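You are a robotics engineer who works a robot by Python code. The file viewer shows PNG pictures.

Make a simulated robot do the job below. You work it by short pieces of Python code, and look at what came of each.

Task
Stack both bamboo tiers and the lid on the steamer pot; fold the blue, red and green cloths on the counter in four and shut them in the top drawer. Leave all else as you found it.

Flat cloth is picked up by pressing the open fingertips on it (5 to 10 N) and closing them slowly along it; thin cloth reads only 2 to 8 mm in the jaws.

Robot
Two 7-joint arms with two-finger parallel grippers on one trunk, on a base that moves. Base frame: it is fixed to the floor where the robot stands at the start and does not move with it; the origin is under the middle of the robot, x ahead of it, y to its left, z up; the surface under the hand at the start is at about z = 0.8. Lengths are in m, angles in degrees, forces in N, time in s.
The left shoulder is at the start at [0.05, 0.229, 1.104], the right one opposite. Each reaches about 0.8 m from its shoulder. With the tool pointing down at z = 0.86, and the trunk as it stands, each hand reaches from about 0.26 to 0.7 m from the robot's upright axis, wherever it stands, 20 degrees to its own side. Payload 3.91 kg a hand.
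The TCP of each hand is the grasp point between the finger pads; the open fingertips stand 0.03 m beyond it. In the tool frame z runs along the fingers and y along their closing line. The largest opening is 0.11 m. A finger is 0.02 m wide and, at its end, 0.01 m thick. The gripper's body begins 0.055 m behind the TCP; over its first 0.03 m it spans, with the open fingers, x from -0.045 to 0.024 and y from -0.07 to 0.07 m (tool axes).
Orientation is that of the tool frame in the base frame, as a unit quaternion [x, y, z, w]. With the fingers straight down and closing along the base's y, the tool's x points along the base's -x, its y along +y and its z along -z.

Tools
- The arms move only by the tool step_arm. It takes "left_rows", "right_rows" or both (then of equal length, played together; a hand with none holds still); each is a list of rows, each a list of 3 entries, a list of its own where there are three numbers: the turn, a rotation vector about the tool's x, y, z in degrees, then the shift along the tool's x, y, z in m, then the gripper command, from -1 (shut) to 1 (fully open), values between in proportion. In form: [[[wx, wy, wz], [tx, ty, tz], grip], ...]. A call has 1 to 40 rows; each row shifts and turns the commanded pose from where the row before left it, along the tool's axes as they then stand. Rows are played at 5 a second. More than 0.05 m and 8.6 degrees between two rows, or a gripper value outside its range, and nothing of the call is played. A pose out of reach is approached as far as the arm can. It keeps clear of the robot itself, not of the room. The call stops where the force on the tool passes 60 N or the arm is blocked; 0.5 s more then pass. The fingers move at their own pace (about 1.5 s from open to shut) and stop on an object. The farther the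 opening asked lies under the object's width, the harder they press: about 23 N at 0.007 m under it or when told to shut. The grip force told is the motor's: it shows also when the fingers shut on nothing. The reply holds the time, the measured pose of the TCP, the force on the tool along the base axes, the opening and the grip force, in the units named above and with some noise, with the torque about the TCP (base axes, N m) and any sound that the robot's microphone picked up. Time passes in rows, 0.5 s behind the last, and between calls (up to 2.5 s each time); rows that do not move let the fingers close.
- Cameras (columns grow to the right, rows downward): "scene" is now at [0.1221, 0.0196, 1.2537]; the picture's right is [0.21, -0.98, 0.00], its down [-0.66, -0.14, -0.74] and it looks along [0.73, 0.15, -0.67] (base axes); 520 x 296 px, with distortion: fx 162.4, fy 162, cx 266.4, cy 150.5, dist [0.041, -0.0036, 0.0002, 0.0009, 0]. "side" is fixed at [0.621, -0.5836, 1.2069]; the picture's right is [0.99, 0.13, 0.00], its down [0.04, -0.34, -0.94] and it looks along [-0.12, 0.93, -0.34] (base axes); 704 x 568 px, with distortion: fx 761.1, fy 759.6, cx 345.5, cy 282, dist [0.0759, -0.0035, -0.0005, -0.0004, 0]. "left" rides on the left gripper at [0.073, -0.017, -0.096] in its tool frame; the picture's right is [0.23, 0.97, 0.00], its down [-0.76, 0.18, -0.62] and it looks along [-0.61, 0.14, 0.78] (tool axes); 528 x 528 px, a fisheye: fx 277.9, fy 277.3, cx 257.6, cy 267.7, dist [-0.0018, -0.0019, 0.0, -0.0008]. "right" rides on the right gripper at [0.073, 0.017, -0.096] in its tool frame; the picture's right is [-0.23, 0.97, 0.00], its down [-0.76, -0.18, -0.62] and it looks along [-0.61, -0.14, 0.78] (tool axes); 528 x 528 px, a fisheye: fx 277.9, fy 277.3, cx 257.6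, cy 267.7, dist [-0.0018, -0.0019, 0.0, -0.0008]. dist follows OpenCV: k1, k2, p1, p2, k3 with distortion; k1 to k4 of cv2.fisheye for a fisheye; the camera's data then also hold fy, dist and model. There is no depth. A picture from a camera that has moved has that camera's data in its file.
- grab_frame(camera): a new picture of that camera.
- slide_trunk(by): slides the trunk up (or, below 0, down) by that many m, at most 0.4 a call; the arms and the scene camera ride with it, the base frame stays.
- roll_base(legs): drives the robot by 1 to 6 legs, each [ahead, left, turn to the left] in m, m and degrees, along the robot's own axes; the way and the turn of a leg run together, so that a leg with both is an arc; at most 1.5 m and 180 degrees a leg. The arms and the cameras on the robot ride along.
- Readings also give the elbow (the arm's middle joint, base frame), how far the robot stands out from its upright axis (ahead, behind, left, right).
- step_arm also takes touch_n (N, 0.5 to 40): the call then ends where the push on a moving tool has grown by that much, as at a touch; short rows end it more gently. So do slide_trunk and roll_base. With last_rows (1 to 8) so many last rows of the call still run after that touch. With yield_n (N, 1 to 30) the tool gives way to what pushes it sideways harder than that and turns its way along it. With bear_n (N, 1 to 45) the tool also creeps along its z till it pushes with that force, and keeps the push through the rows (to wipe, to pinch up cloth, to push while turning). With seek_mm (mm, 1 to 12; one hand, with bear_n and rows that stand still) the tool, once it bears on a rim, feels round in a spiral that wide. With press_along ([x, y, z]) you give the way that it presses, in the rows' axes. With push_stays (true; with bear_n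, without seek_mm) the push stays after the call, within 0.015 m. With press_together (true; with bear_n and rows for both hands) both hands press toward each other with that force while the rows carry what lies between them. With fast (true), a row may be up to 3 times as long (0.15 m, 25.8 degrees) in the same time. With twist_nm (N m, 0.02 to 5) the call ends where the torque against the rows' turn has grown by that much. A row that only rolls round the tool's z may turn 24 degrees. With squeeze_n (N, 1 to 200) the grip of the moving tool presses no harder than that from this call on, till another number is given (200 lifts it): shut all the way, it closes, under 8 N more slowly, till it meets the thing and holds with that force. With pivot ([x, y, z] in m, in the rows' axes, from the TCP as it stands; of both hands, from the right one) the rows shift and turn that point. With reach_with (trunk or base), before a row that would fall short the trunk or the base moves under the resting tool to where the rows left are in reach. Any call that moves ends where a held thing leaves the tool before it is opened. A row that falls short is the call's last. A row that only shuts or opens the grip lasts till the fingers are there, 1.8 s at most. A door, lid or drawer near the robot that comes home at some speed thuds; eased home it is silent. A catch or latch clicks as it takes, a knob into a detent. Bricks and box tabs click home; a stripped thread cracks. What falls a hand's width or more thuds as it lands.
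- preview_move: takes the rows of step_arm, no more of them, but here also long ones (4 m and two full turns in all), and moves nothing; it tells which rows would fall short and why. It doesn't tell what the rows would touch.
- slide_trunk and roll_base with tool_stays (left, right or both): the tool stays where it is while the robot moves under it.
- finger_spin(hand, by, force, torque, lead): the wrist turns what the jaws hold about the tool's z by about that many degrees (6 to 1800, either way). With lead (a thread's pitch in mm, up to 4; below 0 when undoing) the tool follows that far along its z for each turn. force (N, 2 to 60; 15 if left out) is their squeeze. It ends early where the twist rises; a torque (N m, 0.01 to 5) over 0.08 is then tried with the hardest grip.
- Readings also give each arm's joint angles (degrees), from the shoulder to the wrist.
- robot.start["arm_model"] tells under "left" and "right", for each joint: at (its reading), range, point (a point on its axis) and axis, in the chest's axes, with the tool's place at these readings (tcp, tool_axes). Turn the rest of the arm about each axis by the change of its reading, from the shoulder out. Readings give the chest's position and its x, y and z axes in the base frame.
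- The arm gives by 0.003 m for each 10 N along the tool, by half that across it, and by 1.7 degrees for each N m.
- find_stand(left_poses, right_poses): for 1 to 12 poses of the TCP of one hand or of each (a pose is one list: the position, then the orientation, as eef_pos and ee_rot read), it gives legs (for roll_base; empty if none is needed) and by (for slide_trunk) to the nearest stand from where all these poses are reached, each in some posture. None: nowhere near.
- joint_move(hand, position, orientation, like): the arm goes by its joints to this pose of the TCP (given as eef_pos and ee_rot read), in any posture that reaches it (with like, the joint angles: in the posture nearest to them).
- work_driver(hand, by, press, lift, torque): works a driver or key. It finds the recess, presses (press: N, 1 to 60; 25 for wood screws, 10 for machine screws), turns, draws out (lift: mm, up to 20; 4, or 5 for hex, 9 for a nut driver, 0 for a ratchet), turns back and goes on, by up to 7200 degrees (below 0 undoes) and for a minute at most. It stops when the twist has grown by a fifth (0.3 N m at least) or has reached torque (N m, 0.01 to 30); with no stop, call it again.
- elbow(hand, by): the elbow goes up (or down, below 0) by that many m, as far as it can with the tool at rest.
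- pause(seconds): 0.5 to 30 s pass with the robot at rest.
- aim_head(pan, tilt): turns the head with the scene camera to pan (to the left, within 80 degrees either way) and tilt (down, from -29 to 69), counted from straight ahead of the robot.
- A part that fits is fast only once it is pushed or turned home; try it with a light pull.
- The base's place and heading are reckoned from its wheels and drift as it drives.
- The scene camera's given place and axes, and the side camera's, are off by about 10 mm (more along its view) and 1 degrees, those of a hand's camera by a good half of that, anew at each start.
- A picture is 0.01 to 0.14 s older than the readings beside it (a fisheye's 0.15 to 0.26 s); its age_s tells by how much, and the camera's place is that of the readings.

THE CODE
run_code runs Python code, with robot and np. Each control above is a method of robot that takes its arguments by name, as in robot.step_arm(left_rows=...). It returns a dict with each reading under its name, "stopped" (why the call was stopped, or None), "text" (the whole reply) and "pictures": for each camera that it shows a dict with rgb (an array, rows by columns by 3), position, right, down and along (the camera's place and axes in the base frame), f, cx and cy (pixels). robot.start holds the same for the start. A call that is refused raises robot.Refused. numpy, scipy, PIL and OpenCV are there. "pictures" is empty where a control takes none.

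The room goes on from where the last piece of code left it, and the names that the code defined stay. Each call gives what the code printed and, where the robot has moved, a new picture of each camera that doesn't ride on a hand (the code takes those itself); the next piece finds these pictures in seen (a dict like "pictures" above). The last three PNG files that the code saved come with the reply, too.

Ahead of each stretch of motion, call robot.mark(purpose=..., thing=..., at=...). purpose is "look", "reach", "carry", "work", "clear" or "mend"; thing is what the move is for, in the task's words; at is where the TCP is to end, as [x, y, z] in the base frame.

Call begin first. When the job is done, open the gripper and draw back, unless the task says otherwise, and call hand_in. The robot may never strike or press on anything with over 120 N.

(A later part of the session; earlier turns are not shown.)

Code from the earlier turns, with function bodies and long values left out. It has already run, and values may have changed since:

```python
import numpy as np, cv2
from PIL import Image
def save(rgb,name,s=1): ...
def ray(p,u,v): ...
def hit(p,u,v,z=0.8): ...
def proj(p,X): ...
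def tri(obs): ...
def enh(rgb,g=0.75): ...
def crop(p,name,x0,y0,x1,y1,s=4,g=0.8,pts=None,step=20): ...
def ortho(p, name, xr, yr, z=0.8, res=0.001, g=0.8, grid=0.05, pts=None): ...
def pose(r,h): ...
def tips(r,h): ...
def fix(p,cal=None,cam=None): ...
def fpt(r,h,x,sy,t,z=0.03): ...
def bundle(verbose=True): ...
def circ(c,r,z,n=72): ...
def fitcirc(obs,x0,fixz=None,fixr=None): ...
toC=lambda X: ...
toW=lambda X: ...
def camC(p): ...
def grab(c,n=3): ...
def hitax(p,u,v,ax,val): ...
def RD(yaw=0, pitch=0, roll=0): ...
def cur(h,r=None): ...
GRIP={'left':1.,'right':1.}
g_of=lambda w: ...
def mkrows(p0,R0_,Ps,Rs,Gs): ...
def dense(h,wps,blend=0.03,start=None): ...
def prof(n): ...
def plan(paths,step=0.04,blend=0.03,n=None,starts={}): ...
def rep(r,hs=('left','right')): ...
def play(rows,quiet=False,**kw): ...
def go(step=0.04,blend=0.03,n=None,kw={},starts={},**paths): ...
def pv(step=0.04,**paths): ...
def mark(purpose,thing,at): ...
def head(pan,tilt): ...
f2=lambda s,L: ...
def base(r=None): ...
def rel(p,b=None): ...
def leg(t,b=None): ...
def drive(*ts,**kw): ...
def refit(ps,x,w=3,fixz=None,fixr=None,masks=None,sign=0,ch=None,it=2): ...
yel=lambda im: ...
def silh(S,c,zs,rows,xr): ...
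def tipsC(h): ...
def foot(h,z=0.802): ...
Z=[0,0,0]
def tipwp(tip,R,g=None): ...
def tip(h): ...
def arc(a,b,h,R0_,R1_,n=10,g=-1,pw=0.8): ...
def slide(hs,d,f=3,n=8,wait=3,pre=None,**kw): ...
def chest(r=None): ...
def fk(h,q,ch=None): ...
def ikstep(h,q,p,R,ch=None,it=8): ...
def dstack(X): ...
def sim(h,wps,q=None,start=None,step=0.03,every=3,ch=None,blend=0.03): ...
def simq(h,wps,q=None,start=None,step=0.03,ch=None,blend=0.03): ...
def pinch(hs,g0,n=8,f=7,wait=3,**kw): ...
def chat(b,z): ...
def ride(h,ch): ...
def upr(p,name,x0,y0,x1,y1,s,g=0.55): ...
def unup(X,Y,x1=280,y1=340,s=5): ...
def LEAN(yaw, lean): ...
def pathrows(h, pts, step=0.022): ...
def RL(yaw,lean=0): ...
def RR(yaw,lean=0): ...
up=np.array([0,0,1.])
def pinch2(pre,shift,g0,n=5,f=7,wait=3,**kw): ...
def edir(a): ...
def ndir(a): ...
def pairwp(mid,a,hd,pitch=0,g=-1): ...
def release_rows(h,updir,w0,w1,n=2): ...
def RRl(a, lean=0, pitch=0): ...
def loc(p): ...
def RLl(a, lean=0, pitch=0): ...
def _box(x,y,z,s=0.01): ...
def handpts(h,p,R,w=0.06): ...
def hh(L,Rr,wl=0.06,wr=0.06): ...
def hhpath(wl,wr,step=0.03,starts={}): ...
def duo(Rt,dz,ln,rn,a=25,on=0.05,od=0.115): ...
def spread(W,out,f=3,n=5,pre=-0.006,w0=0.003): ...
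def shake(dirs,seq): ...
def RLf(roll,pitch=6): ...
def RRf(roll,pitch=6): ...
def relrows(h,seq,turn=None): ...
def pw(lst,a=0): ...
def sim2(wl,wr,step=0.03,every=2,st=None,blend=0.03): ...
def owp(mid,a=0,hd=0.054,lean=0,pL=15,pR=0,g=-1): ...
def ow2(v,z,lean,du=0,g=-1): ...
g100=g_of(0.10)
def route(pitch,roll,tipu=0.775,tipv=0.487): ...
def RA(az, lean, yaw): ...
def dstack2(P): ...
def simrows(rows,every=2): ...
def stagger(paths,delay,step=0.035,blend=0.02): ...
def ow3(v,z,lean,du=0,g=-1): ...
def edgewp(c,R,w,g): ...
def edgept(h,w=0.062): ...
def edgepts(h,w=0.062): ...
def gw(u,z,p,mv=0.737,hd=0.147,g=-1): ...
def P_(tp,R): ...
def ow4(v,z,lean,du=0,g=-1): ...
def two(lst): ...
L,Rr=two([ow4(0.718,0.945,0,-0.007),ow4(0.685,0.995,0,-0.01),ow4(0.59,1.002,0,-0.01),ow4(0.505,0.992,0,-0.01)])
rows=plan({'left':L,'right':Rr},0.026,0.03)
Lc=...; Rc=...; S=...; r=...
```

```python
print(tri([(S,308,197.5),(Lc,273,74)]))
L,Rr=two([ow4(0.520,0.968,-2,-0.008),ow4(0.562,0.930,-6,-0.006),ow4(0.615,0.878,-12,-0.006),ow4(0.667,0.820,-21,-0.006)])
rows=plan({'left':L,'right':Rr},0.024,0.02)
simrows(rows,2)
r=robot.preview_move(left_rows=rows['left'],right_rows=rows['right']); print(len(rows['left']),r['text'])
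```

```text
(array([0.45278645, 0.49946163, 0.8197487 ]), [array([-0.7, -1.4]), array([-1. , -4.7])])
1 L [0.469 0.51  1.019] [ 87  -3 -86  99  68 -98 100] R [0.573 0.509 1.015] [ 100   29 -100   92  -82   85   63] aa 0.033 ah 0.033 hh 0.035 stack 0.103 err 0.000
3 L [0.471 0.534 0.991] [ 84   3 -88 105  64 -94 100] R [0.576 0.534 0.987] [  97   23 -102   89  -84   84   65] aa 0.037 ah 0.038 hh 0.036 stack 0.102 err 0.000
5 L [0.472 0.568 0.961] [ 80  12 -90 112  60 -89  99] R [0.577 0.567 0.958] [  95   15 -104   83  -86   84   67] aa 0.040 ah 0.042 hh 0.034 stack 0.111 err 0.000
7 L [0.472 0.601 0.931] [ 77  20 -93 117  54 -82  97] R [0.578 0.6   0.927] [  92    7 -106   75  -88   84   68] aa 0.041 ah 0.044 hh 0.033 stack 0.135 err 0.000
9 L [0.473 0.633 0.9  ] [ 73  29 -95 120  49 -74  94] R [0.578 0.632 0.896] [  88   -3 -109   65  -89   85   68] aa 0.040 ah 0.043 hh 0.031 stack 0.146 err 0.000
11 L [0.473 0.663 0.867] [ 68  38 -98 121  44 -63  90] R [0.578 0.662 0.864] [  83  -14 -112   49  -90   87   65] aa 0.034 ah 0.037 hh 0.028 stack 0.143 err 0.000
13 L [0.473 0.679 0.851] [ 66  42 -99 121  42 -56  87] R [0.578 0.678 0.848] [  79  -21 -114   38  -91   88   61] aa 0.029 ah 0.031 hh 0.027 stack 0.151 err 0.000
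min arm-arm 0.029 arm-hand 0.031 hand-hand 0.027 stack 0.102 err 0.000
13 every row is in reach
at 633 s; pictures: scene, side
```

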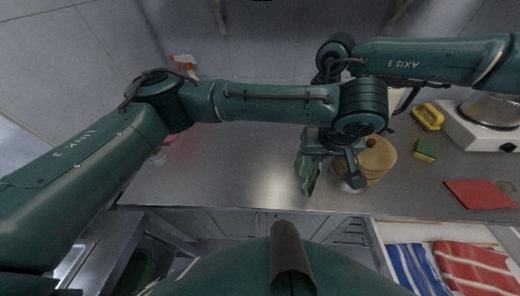

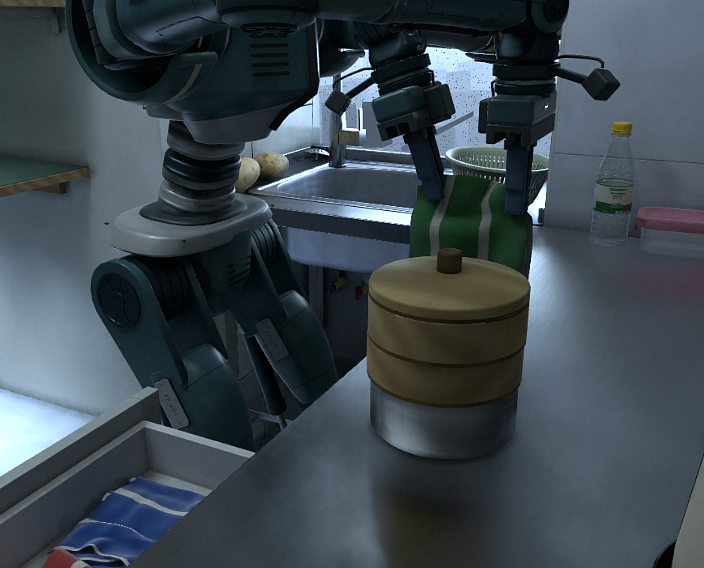

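```python
L,Rr=two([ow4(0.526,0.972,-3,-0.009),ow4(0.568,0.934,-8,-0.008),ow4(0.620,0.880,-13,-0.008),ow4(0.672,0.821,-19,-0.008)])
rows=plan({'left':L,'right':Rr},0.024,0.02)
simrows(rows,0)
r=robot.preview_move(left_rows=rows['left'],right_rows=rows['right']); print(len(rows['left']),r['text'])
if 'every row' in r['text']:
    mark('work','green cloth',Rr[-1][0])
    r=play(rows)
    Lc=grab('left',4); Rc=grab('right',4); SD=grab('side',4); S=grab('scene',4)
    Image.fromarray(np.hstack([enh(Lc['rgb'],0.8),enh(Rc['rgb'],0.8)])).resize((1584,792),Image.BICUBIC).save('a.png')
    ortho(S,'b.png',(0.38,0.70),(0.42,0.85),res=0.0005)
```

```text
min arm-arm 0.031 arm-hand 0.032 hand-hand 0.028 stack 0.104 err 0.000
13 every row is in reach
left p [0.4715 0.6834 0.8535] yaw -6.8 z [ 0.327 -0.323 -0.888] F [ 0.6  0.2 -0.2] T [ 0.02 -0.02  0.01] gap 0.0052 gf 22.9 elb [0.36 1.04 1.09] q [66.4, 41.4, -98.7, 121.5, 41.9, -59.1, 87.8]
right p [0.5749 0.6814 0.8502] yaw -179.8 z [ 0.003 -0.324 -0.946] F [-1.1  0.6  0.3] T [-0.06 -0.04  0.05] gap 0.0056 gf 4.4 elb [0.42 0.5  1.13] q [79.6, -19.0, -112.2, 41.3, -91.5, 86.9, 62.7]
t 636.3 stopped None base [0.089 0.611] 0.4 chest z 1.1878
  >> left joints allow a turn about the tool's z of: [310.0, -150.0] | right joints allow a turn about the tool's z of: [110.0, -230.0] | stops so far: 1
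at 636 s; pictures: scene, side, a.png, b.png
```

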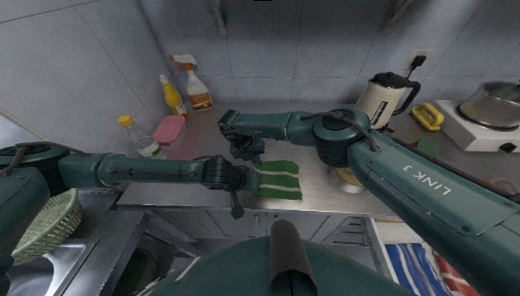

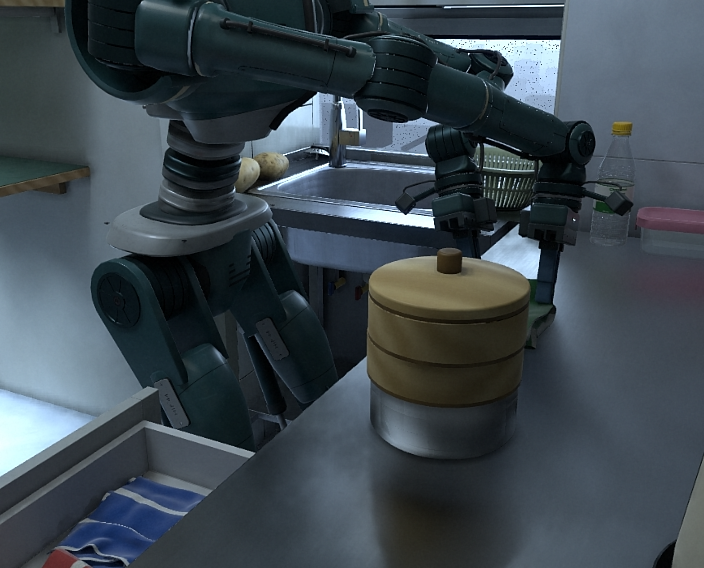

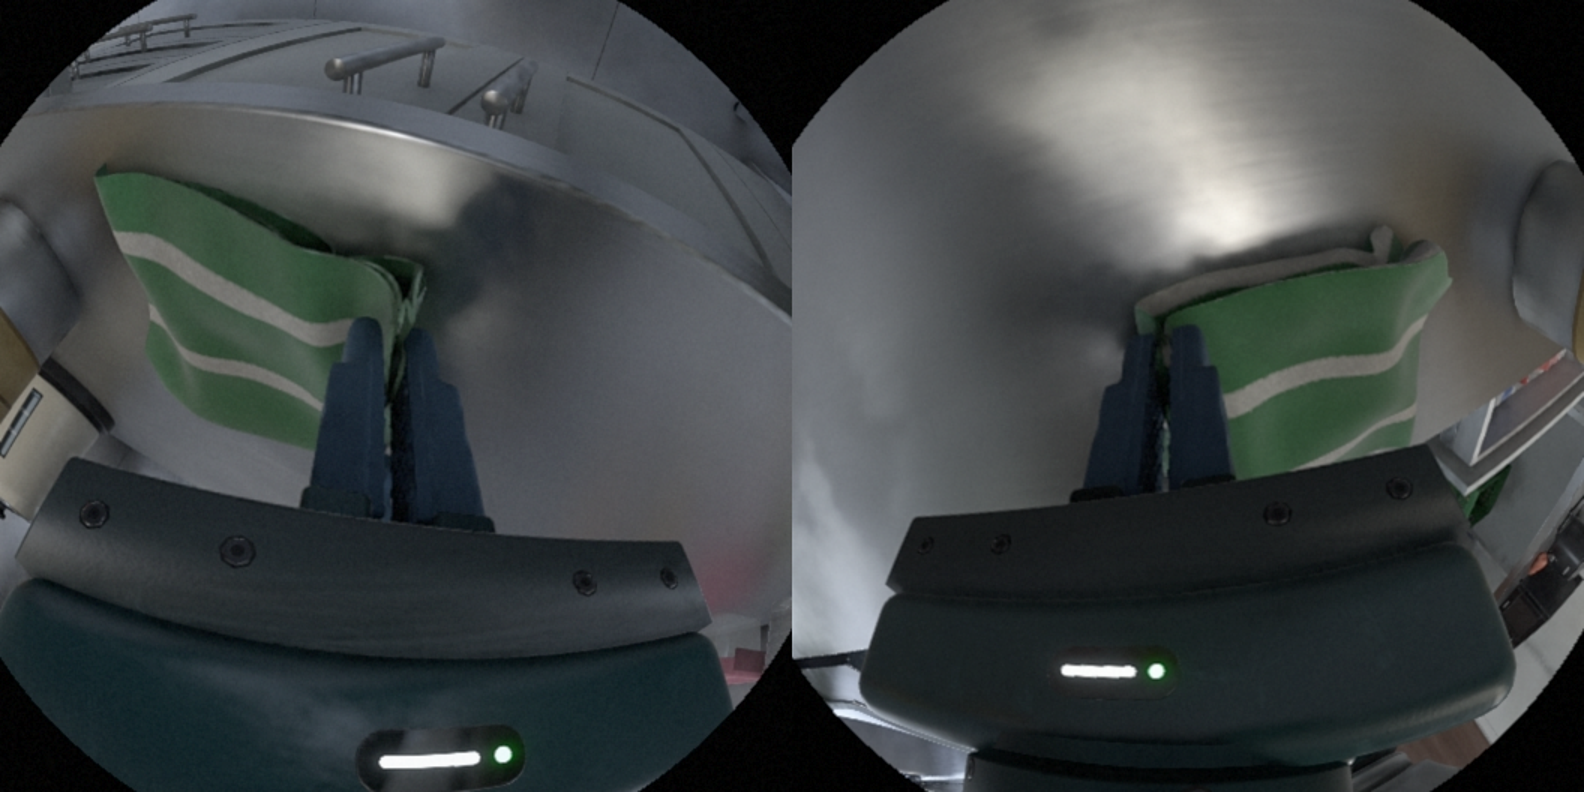

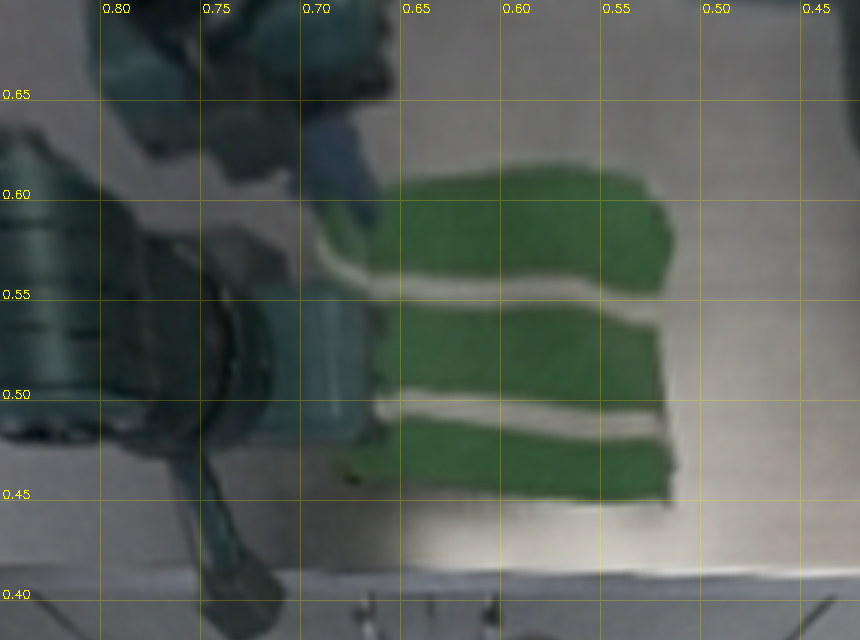

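```python
Rc=grab('right',8); Lc=grab('left',8); SD=grab('side',6)
crop(Rc,'a.png',300,120,460,260,s=7,g=0.5,step=10)
crop(Lc,'b.png',40,90,300,260,s=4,g=0.5)
crop(SD,'c.png',505,290,575,370,s=10,g=0.5,step=10)
for px in [(392,152),(392,172),(420,160),(438,185),(400,176)]:
    print(px,[np.round(hit(Rc,*px,z=z),3).tolist() for z in (0.802,0.812,0.825)])
```

```text
(392, 152) [[0.591, 0.552, 0.802], [0.596, 0.561, 0.812], [0.601, 0.574, 0.825]]
(392, 172) [[0.575, 0.552, 0.802], [0.581, 0.562, 0.812], [0.587, 0.574, 0.825]]
(420, 160) [[0.579, 0.519, 0.802], [0.584, 0.53, 0.812], [0.59, 0.546, 0.825]]
(438, 185) [[0.55, 0.49, 0.802], [0.556, 0.504, 0.812], [0.566, 0.522, 0.825]]
(400, 176) [[0.57, 0.543, 0.802], [0.576, 0.553, 0.812], [0.583, 0.567, 0.825]]
at 636 s; pictures: a.png, b.png, c.png
```

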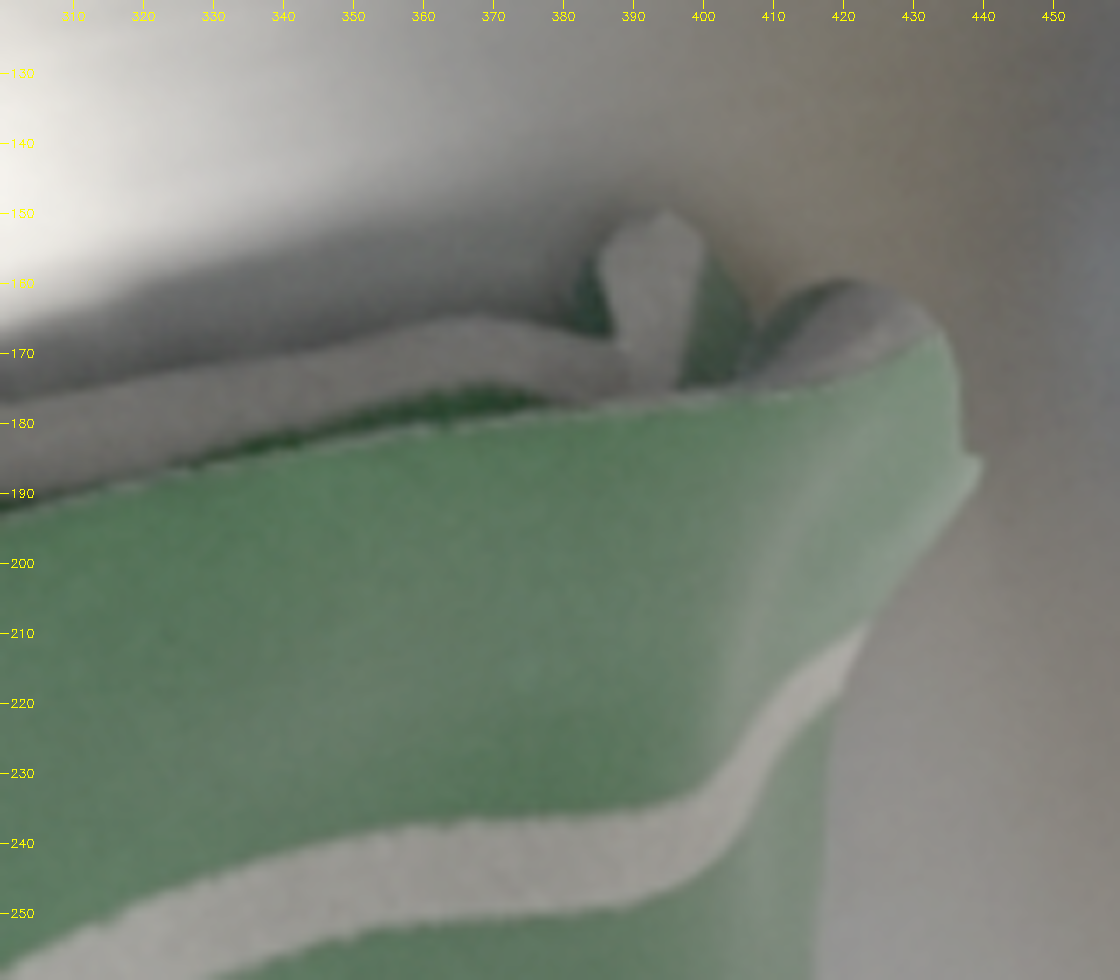

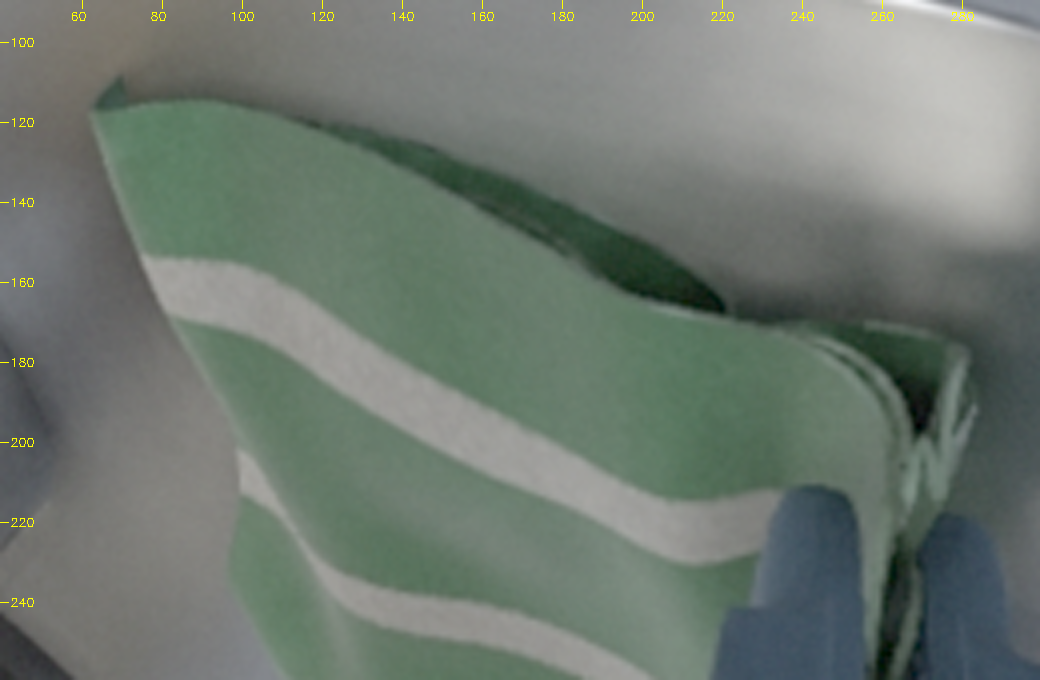

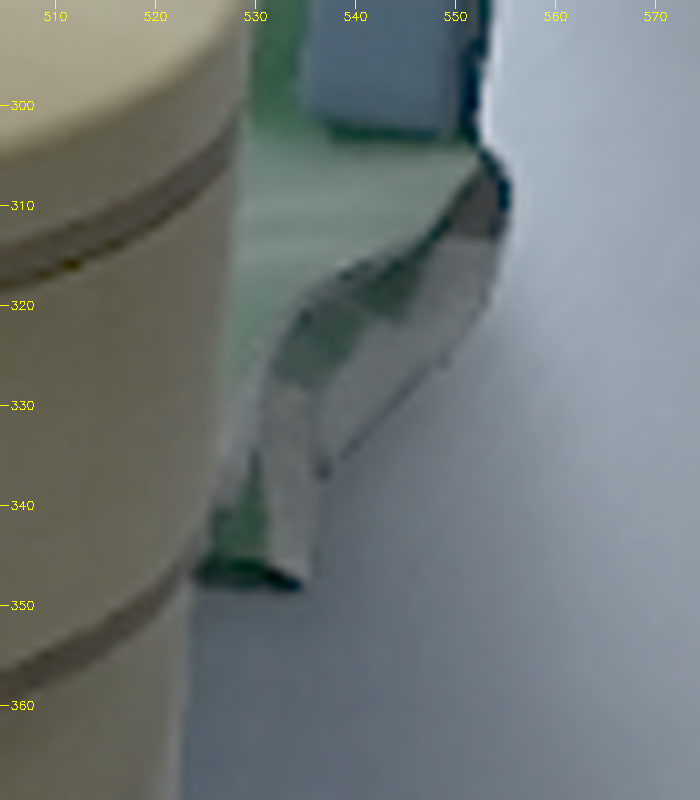

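```python
print(tri([(Rc,394,150),(SD,534,348)]))
print(tri([(Rc,392,175),(SD,533,330)]))
print(tri([(Rc,368,166),(SD,537,337)]))
print(hit(SD,534,348,z=0.801), hit(Rc,394,150,z=0.801), Rc['position'])
```

```text
(array([0.59707325, 0.55428886, 0.80581217]), [array([-1.1, -3.6]), array([-1.9, -1.1])])
(array([0.5886498 , 0.57350362, 0.82245087]), [array([-2., -6.]), array([-2.7, -1.9])])
(array([0.59279201, 0.58297418, 0.80931464]), [array([-1.7, -5.2]), array([-2.5, -1.6])])
[0.5978342  0.56257026 0.801     ] [0.59217133 0.54851452 0.801     ] [0.65423341 0.69586114 0.95181876]
at 636 s; pictures: none, as the robot has not moved
```

```python
rl,dl=release_rows('left',up,0.0052,0.028); rr,dr=release_rows('right',up,0.0056,0.028)
g28=g_of(0.028)
st={'left':(cur('left')[0]+dl,cur('left')[1]),'right':(cur('right')[0]+dr,cur('right')[1])}
L1,R1=two([ow4(0.688,0.827,-14,-0.008,g28),ow4(0.728,0.830,-4,-0.008,g28)])
G0=dict(GRIP); GRIP['left']=GRIP['right']=g28
try:
    L=L1+[tipwp((0.478,0.80,0.845),RLl(0,0,20),g28),tipwp((0.485,0.885,0.87),RLl(0,0,16),g28),tipwp((0.50,0.92,0.96),RLl(0,0,10),g28)]
    Rr=R1+[tipwp((0.574,0.728,0.865),RRl(0,0,0),g28),tipwp((0.560,0.69,0.885),RRl(0,0,0),g_of(0.07)),tipwp((0.522,0.632,0.875),RRl(0,0,0),g100)]
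    pl=plan({'left':L},0.03,0.015,starts=st)['left']; pr=plan({'right':Rr},0.022,0.015,starts=st)['right']
finally:
    GRIP.update(G0)
n=max(len(pl),len(pr)); print(len(pl),len(pr))
pl+= [[Z,Z,pl[-1][2]]]*(n-len(pl)); pr+=[[Z,Z,pr[-1][2]]]*(n-len(pr))
rows={'left':rl+[[Z,Z,g28]]+pl,'right':rr+[[Z,Z,g28]]+pr}
simrows(rows,1)
r=robot.preview_move(left_rows=rows['left'],right_rows=rows['right']); print(len(rows['left']),r['text'])
```

```text
14 13
1 L [0.471 0.678 0.855] [ 67  40 -99 121  42 -60  88] R [0.575 0.676 0.852] [  80  -18 -112   44  -91   87   63] aa 0.033 ah 0.035 hh 0.027 stack 0.145 err 0.000
2 L [0.47  0.673 0.857] [ 67  39 -98 121  42 -61  89] R [0.575 0.671 0.854] [  81  -16 -112   46  -91   87   64] aa 0.034 ah 0.037 hh 0.028 stack 0.143 err 0.000
3 L [0.47  0.673 0.857] [ 67  39 -98 121  42 -61  89] R [0.575 0.671 0.854] [  81  -16 -112   46  -91   87   64] aa 0.034 ah 0.037 hh 0.028 stack 0.143 err 0.000
4 L [0.47  0.681 0.858] [ 67  40 -99 122  42 -62  89] R [0.575 0.677 0.854] [  81  -17 -111   45  -91   86   64] aa 0.034 ah 0.037 hh 0.028 stack 0.144 err 0.000
5 L [0.47  0.696 0.859] [ 68  41 -99 123  43 -65  89] R [0.575 0.689 0.856] [  80  -17 -110   44  -91   85   63] aa 0.035 ah 0.039 hh 0.030 stack 0.145 err 0.000
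6 L [0.47  0.715 0.861] [  70   41 -100  124   44  -70   90] R [0.575 0.705 0.857] [  80  -18 -109   44  -90   82   63] aa 0.036 ah 0.042 hh 0.033 stack 0.146 err 0.000
7 L [0.47  0.734 0.864] [  71   42 -101  125   44  -75   90] R [0.576 0.718 0.859] [  80  -17 -107   44  -90   80   63] aa 0.038 ah 0.045 hh 0.036 stack 0.145 err 0.000
8 L [0.469 0.761 0.868] [  72   47 -101  126   45  -75   88] R [0.575 0.728 0.864] [  80  -16 -106   46  -89   78   63] aa 0.051 ah 0.051 hh 0.037 stack 0.143 err 0.000
9 L [0.468 0.789 0.872] [  73   52 -102  128   45  -74   85] R [0.574 0.729 0.883] [  82  -14 -104   50  -89   77   65] aa 0.066 ah 0.063 hh 0.038 stack 0.144 err 0.000
10 L [0.47  0.817 0.878] [  75   57 -102  129   48  -73   81] R [0.571 0.72  0.899] [  85  -10 -103   57  -88   77   67] aa 0.077 ah 0.063 hh 0.033 stack 0.143 err 0.000
11 L [0.472 0.844 0.886] [  77   62 -102  129   52  -71   75] R [0.565 0.703 0.908] [  86   -5 -103   64  -88   77   70] aa 0.094 ah 0.070 hh 0.024 stack 0.143 err 0.000
12 L [0.475 0.871 0.895] [  78   67 -101  128   57  -69   68] R [0.556 0.685 0.913] [  87   -1 -103   71  -88   77   72] aa 0.118 ah 0.092 hh 0.048 stack 0.144 err 0.000
13 L [0.479 0.89  0.911] [  81   70 -100  127   63  -70   62] R [0.545 0.667 0.911] [  88    3 -103   77  -89   76   75] aa 0.139 ah 0.113 hh 0.083 stack 0.141 err 0.000
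14 L [0.484 0.9   0.937] [ 85  71 -98 126  70 -73  58] R [0.534 0.65  0.908] [  88    6 -104   83  -90   76   77] aa 0.156 ah 0.129 hh 0.110 stack 0.138 err 0.000
15 L [0.49  0.91  0.963] [ 88  72 -96 124  76 -77  54] R [0.526 0.638 0.906] [  88    9 -105   87  -91   75   78] aa 0.173 ah 0.148 hh 0.132 stack 0.137 err 0.000
16 L [0.493 0.917 0.981] [ 90  72 -94 122  80 -80  51] R [0.522 0.632 0.905] [  88   10 -105   89  -91   75   79] aa 0.186 ah 0.160 hh 0.145 stack 0.137 err 0.000
17 L [0.495 0.92  0.99 ] [ 91  72 -94 122  81 -81  50] R [0.522 0.632 0.905] [  88   10 -105   89  -91   75   79] aa 0.190 ah 0.163 hh 0.150 stack 0.137 err 0.000
min arm-arm 0.033 arm-hand 0.035 hand-hand 0.024 stack 0.137 err 0.000
17 every row is in reach
at 636 s; pictures: scene, side
```

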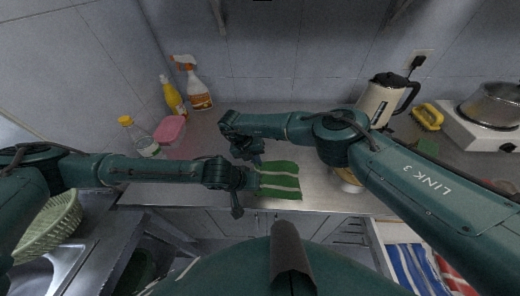

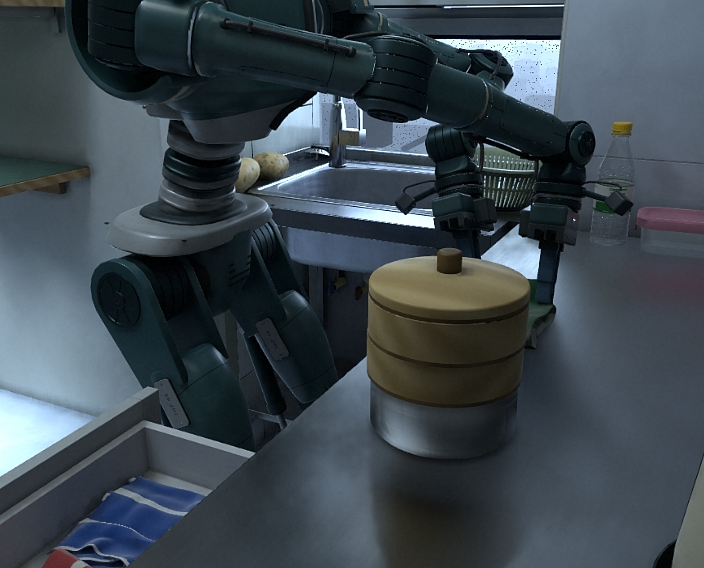

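```python
G0=dict(GRIP); GRIP['left']=GRIP['right']=g28
try:
    Rr=R1+[tipwp((0.577,0.731,0.85),RRl(0,0,0),g28),tipwp((0.574,0.724,0.878),RRl(0,0,0),g_of(0.05))]
    pl=plan({'left':L},0.03,0.015,starts=st)['left']; pr=plan({'right':Rr},0.019,0.015,starts=st)['right']
finally:
    GRIP.update(G0)
n=max(len(pl),len(pr)); print(len(pl),len(pr))
pl+= [[Z,Z,pl[-1][2]]]*(n-len(pl)); pr+=[[Z,Z,pr[-1][2]]]*(n-len(pr))
rows={'left':rl+[[Z,Z,g28]]+pl,'right':rr+[[Z,Z,g28]]+pr}
simrows(rows,2)
r=robot.preview_move(left_rows=rows['left'],right_rows=rows['right']); print(len(rows['left']),r['text'])
if 'every row' in r['text']:
    mark('clear','green cloth',L[-1][0])
    r=play(rows)
    Lc=grab('left',4); Rc=grab('right',4); SD=grab('side',4); S=grab('scene',6)
    ortho(Rc,'a.png',(0.42,0.64),(0.47,0.79),z=0.808,res=0.0004,grid=0.02)
    ortho(S,'b.png',(0.38,0.70),(0.42,0.85),z=0.808,res=0.0005)
    Image.fromarray(np.hstack([enh(Lc['rgb'],0.8),enh(Rc['rgb'],0.8)])).resize((1584,792),Image.BICUBIC).save('c.png')
```

```text
14 10
1 L [0.471 0.678 0.855] [ 67  40 -99 121  42 -60  88] R [0.575 0.676 0.852] [  80  -18 -112   44  -91   87   63] aa 0.033 ah 0.035 hh 0.027 stack 0.145 err 0.000
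3 L [0.47  0.673 0.857] [ 67  39 -98 121  42 -61  89] R [0.575 0.671 0.854] [  81  -16 -112   46  -91   87   64] aa 0.034 ah 0.037 hh 0.028 stack 0.143 err 0.000
5 L [0.47  0.696 0.859] [ 68  41 -99 123  43 -65  89] R [0.575 0.686 0.855] [  81  -17 -111   44  -91   85   64] aa 0.035 ah 0.038 hh 0.030 stack 0.145 err 0.000
7 L [0.47  0.734 0.864] [  71   42 -101  125   44  -75   90] R [0.575 0.71  0.858] [  80  -18 -108   44  -90   82   63] aa 0.038 ah 0.044 hh 0.036 stack 0.146 err 0.000
9 L [0.468 0.789 0.872] [  73   52 -102  128   45  -74   85] R [0.576 0.728 0.863] [  80  -17 -106   45  -89   78   63] aa 0.061 ah 0.054 hh 0.039 stack 0.144 err 0.000
11 L [0.472 0.844 0.886] [  77   62 -102  129   52  -71   75] R [0.576 0.728 0.892] [  83  -12 -103   53  -88   77   65] aa 0.085 ah 0.063 hh 0.033 stack 0.144 err 0.000
13 L [0.479 0.89  0.911] [  81   70 -100  127   63  -70   62] R [0.574 0.724 0.908] [  85  -11 -102   56  -87   78   67] aa 0.107 ah 0.078 hh 0.033 stack 0.149 err 0.000
15 L [0.49  0.91  0.963] [ 88  72 -96 124  76 -77  54] R [0.574 0.724 0.908] [  85  -11 -102   56  -87   78   67] aa 0.113 ah 0.076 hh 0.047 stack 0.149 err 0.000
17 L [0.495 0.92  0.99 ] [ 91  72 -94 122  81 -81  50] R [0.574 0.724 0.908] [  85  -11 -102   56  -87   78   67] aa 0.122 ah 0.080 hh 0.063 stack 0.149 err 0.000
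min arm-arm 0.033 arm-hand 0.035 hand-hand 0.027 stack 0.141 err 0.000
17 every row is in reach
left p [0.4951 0.9197 0.9893] yaw -0.2 z [ 0.17  -0.    -0.985] F [ 0.  -0.4  0. ] T [ 0.05  0.01 -0.01] gap 0.0281 gf 0.1 elb [0.25 1.13 1.19] q [90.2, 72.2, -92.7, 121.4, 81.3, -81.4, 49.7]
right p [0.5754 0.7245 0.9077] yaw 179.7 z [-0.002 -0.002 -1.   ] F [0.2 0.4 0. ] T [-0.05  0.03  0.02] gap 0.05 gf 0.1 elb [0.44 0.46 1.16] q [85.0, -10.9, -102.0, 54.8, -87.6, 78.3, 66.3]
t 640.1 stopped None base [0.089 0.611] 0.4 chest z 1.1886
  >> left joints allow a turn about the tool's z of: [220.0, -120.0] | right joints allow a turn about the tool's z of: [100.0, -230.0] | stops so far: 1
at 640 s; pictures: scene, side, a.png, b.png, c.png
```

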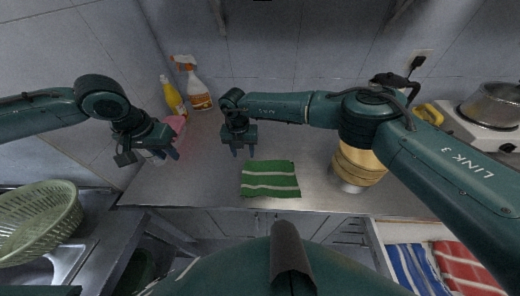

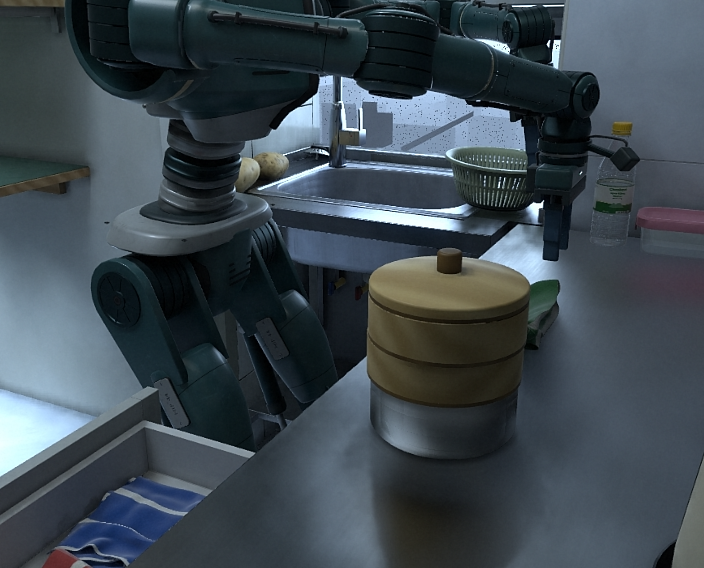

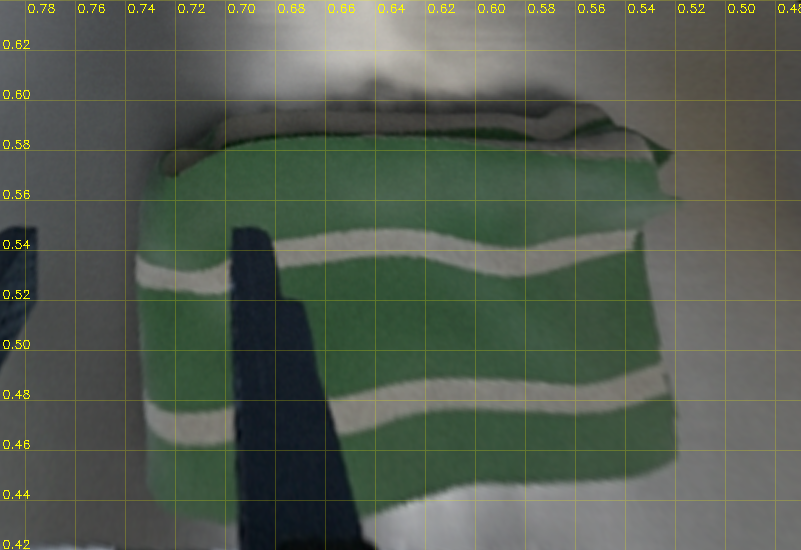

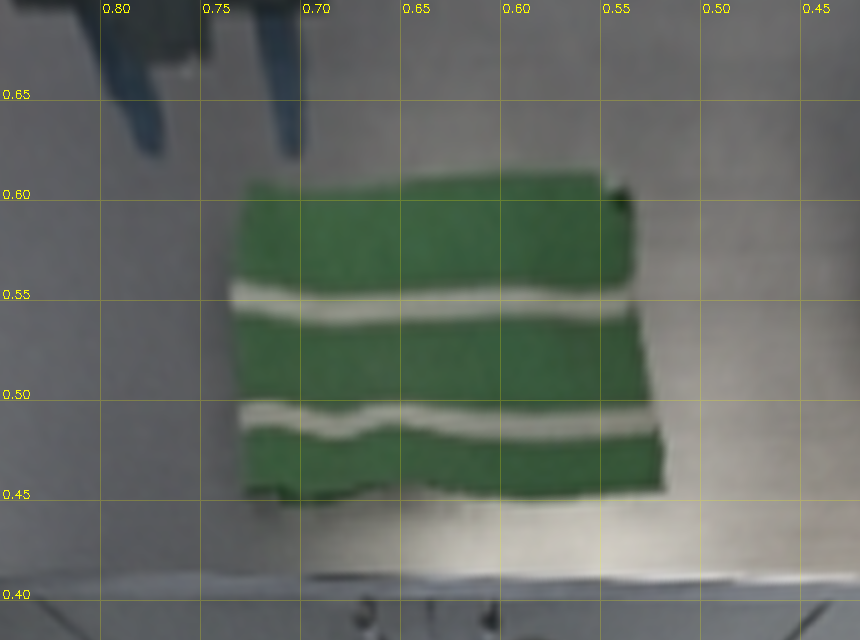

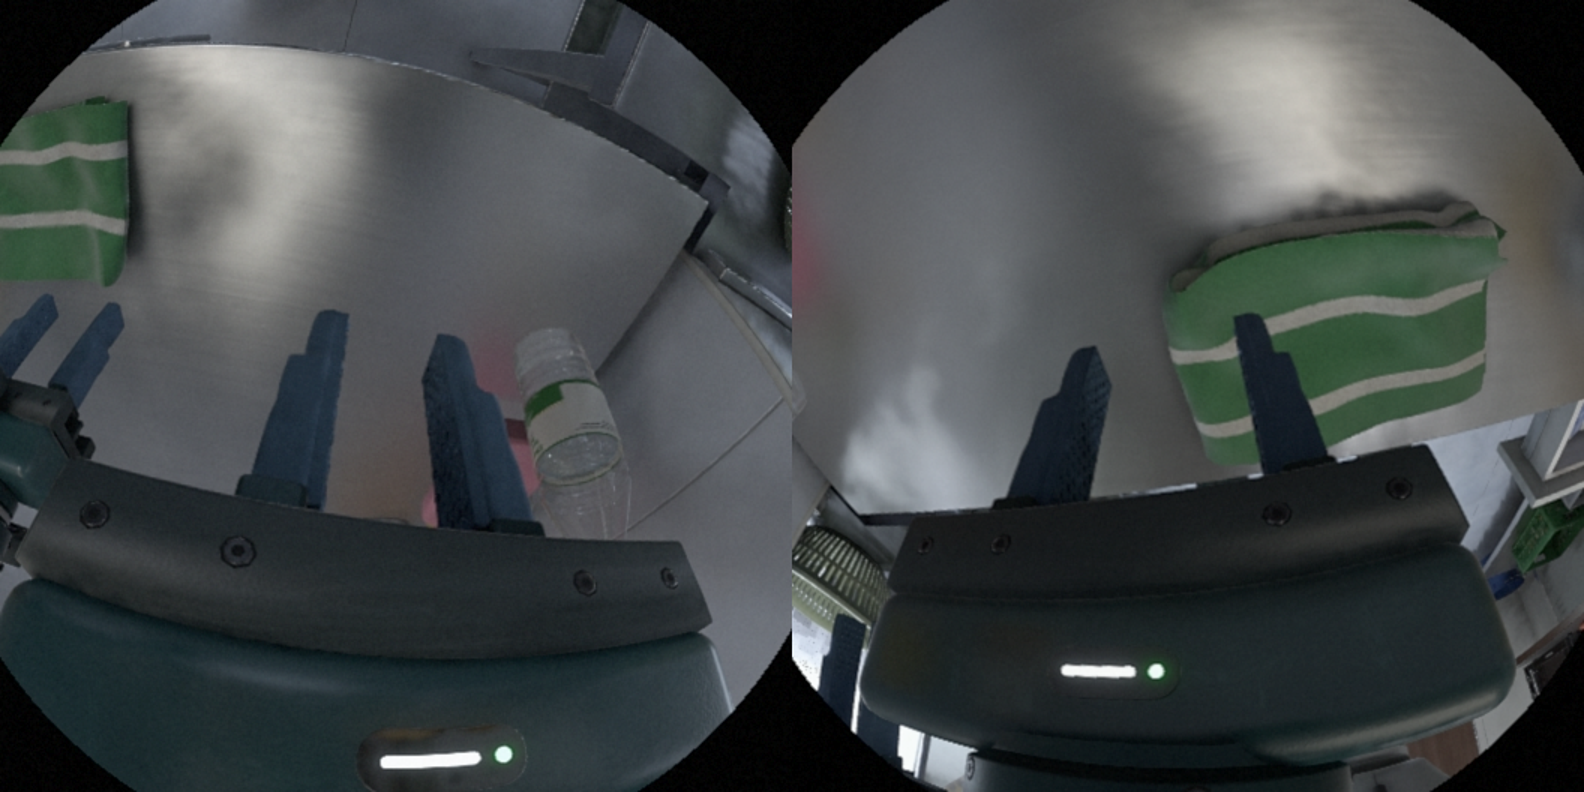

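```python
Rr=[tipwp((0.548,0.686,0.868),RRl(0,0,0),g_of(0.085)),tipwp((0.528,0.657,0.845),RRl(0,0,0),g100),tipwp((0.527,0.654,0.828),RRl(0,0,0),g100)]
rows=plan({'right':Rr},0.028,0.02); simrows(rows,0)
mark('reach','green cloth',Rr[-1][0])
r=play(rows)
Lc=grab('left',4); Rc=grab('right',4); SD=grab('side',4); S=grab('scene',6)
ortho(Rc,'a.png',(0.42,0.64),(0.47,0.79),z=0.815,res=0.0004,grid=0.02,pts=[(0.527,0.704),(0.527,0.604)])
Image.fromarray(np.hstack([enh(Lc['rgb'],0.8),enh(Rc['rgb'],0.8)])).resize((1584,792),Image.BICUBIC).save('b.png')
ortho(S,'c.png',(0.17,0.45),(-0.2,0.3),z=0.69,res=0.0006)
```

```text
min arm-arm 0.128 arm-hand 0.087 hand-hand 0.072 stack 0.118 err 0.000
right p [0.5262 0.6534 0.8572] yaw -180.0 z [ 0.002  0.002 -1.   ] F [0.3 0.7 0.2] T [-0.09  0.05  0.03] gap 0.1003 gf 0.2 elb [0.45 0.38 1.15] q [83.7, 4.5, -108.3, 80.7, -93.5, 70.4, 77.9]
t 641.5 stopped None base [0.089 0.611] 0.4 chest z 1.1888
  >> right joints allow a turn about the tool's z of: [90.0, -250.0] | stops so far: 1
at 642 s; pictures: scene, side, a.png, b.png, c.png
```

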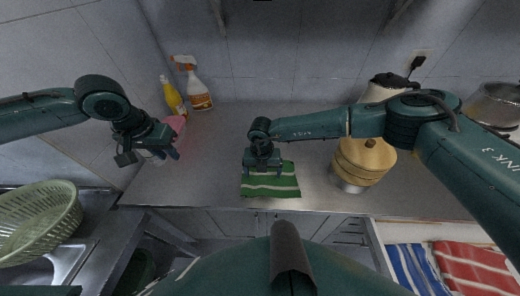

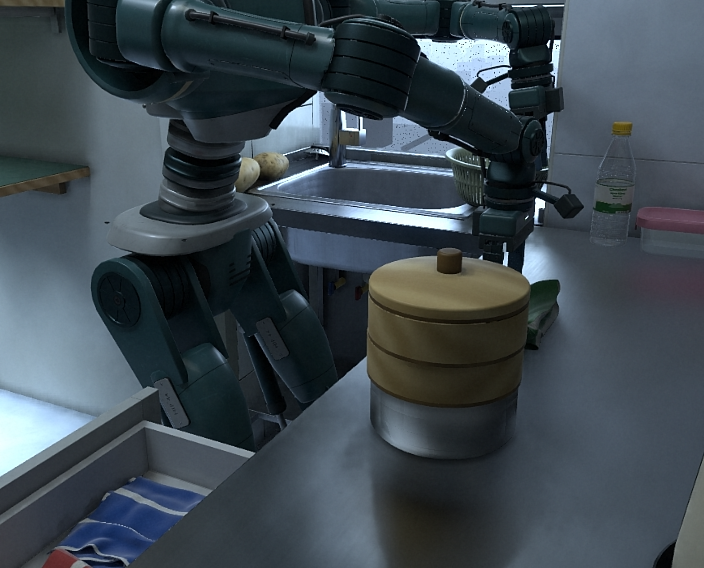

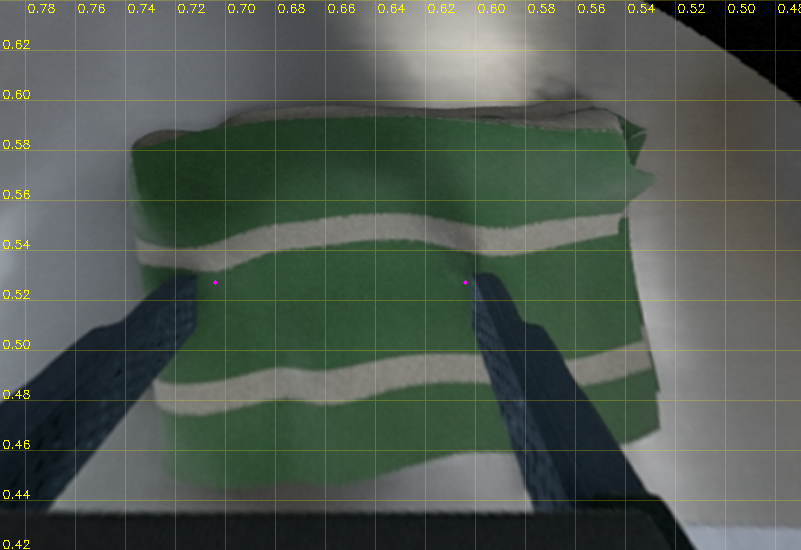

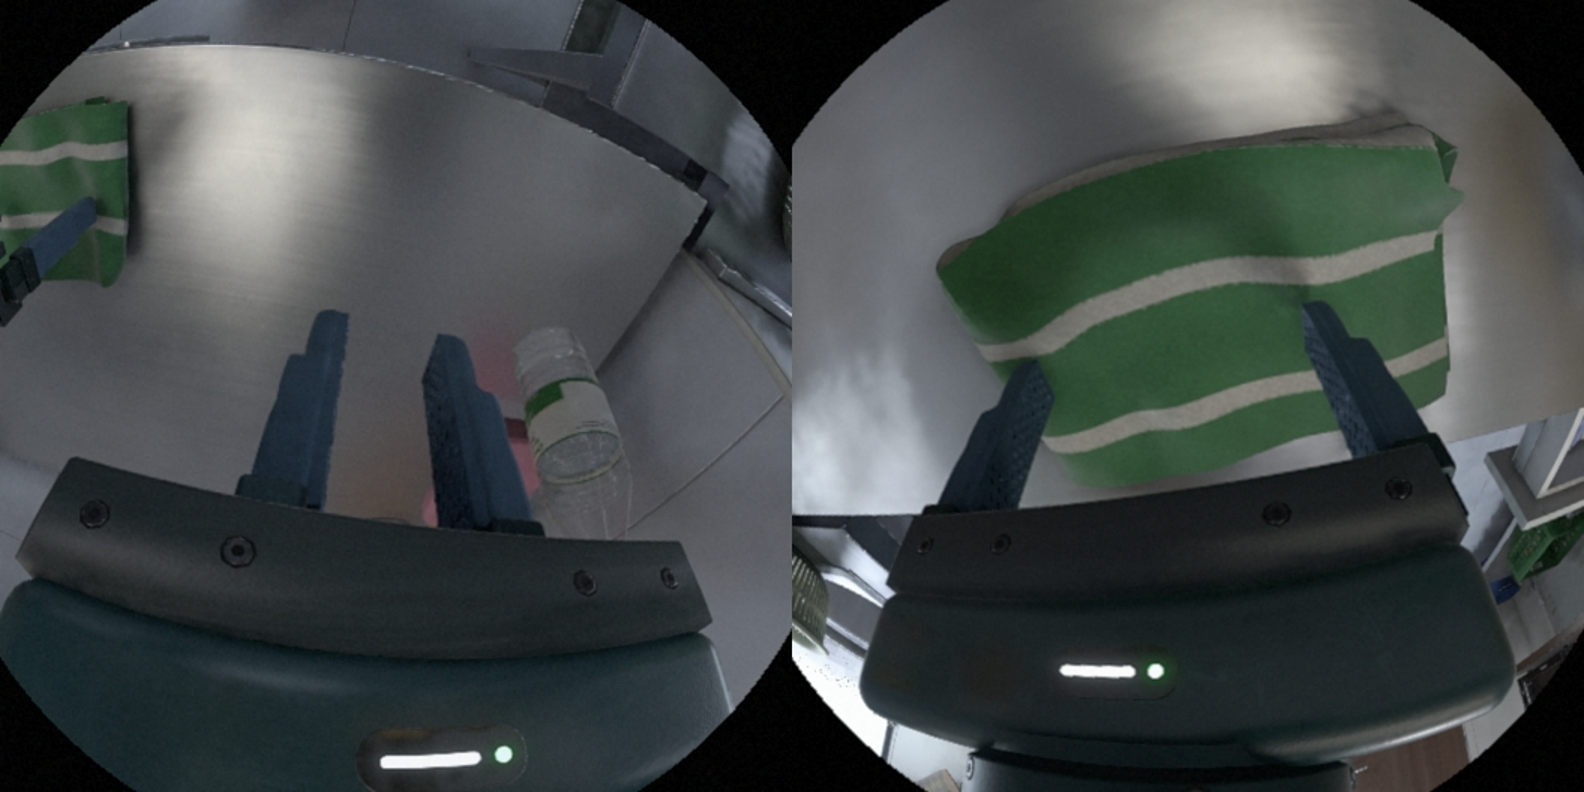

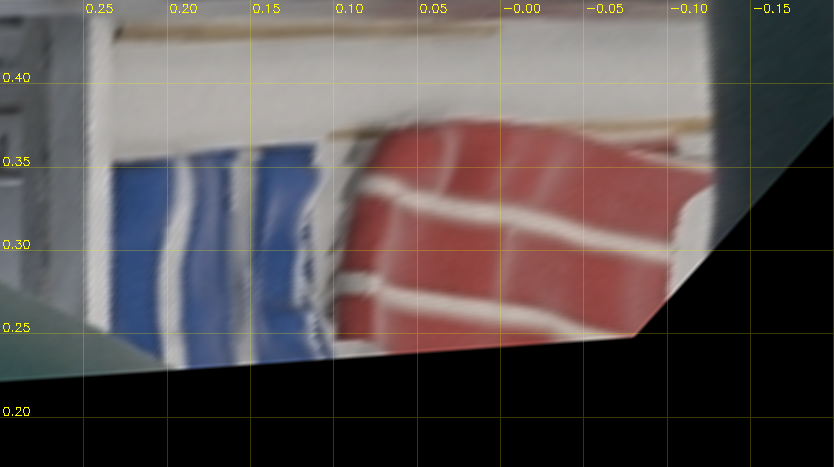

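```python
r=pinch2({'right':[0.0,-0.004,-0.014]},{},0.10,n=7)
Lc=grab('left',4); Rc=grab('right',4); S=grab('scene',6)
Image.fromarray(np.hstack([enh(Lc['rgb'],0.8),enh(Rc['rgb'],0.8)])).resize((1584,792),Image.BICUBIC).save('a.png')
ortho(S,'b.png',(0.38,0.70),(0.42,0.85),z=0.808,res=0.0005)
print(tip('right'))
```

```text
right p [0.5273 0.6502 0.837 ] yaw -179.9 z [ 0.005  0.007 -1.   ] F [-0.7  0.7  6.8] T [-0.07  0.07  0.01] gap 0.0085 gf 8.3 elb [0.45 0.38 1.14] q [81.5, 4.5, -109.4, 79.1, -95.2, 68.5, 77.1]
t 651.5 stopped None base [0.089 0.611] 0.4 chest z 1.1888
  >> right joints allow a turn about the tool's z of: [90.0, -240.0] | stops so far: 1
[0.52747944 0.65040206 0.80700108]
at 652 s; pictures: scene, side, a.png, b.png
```

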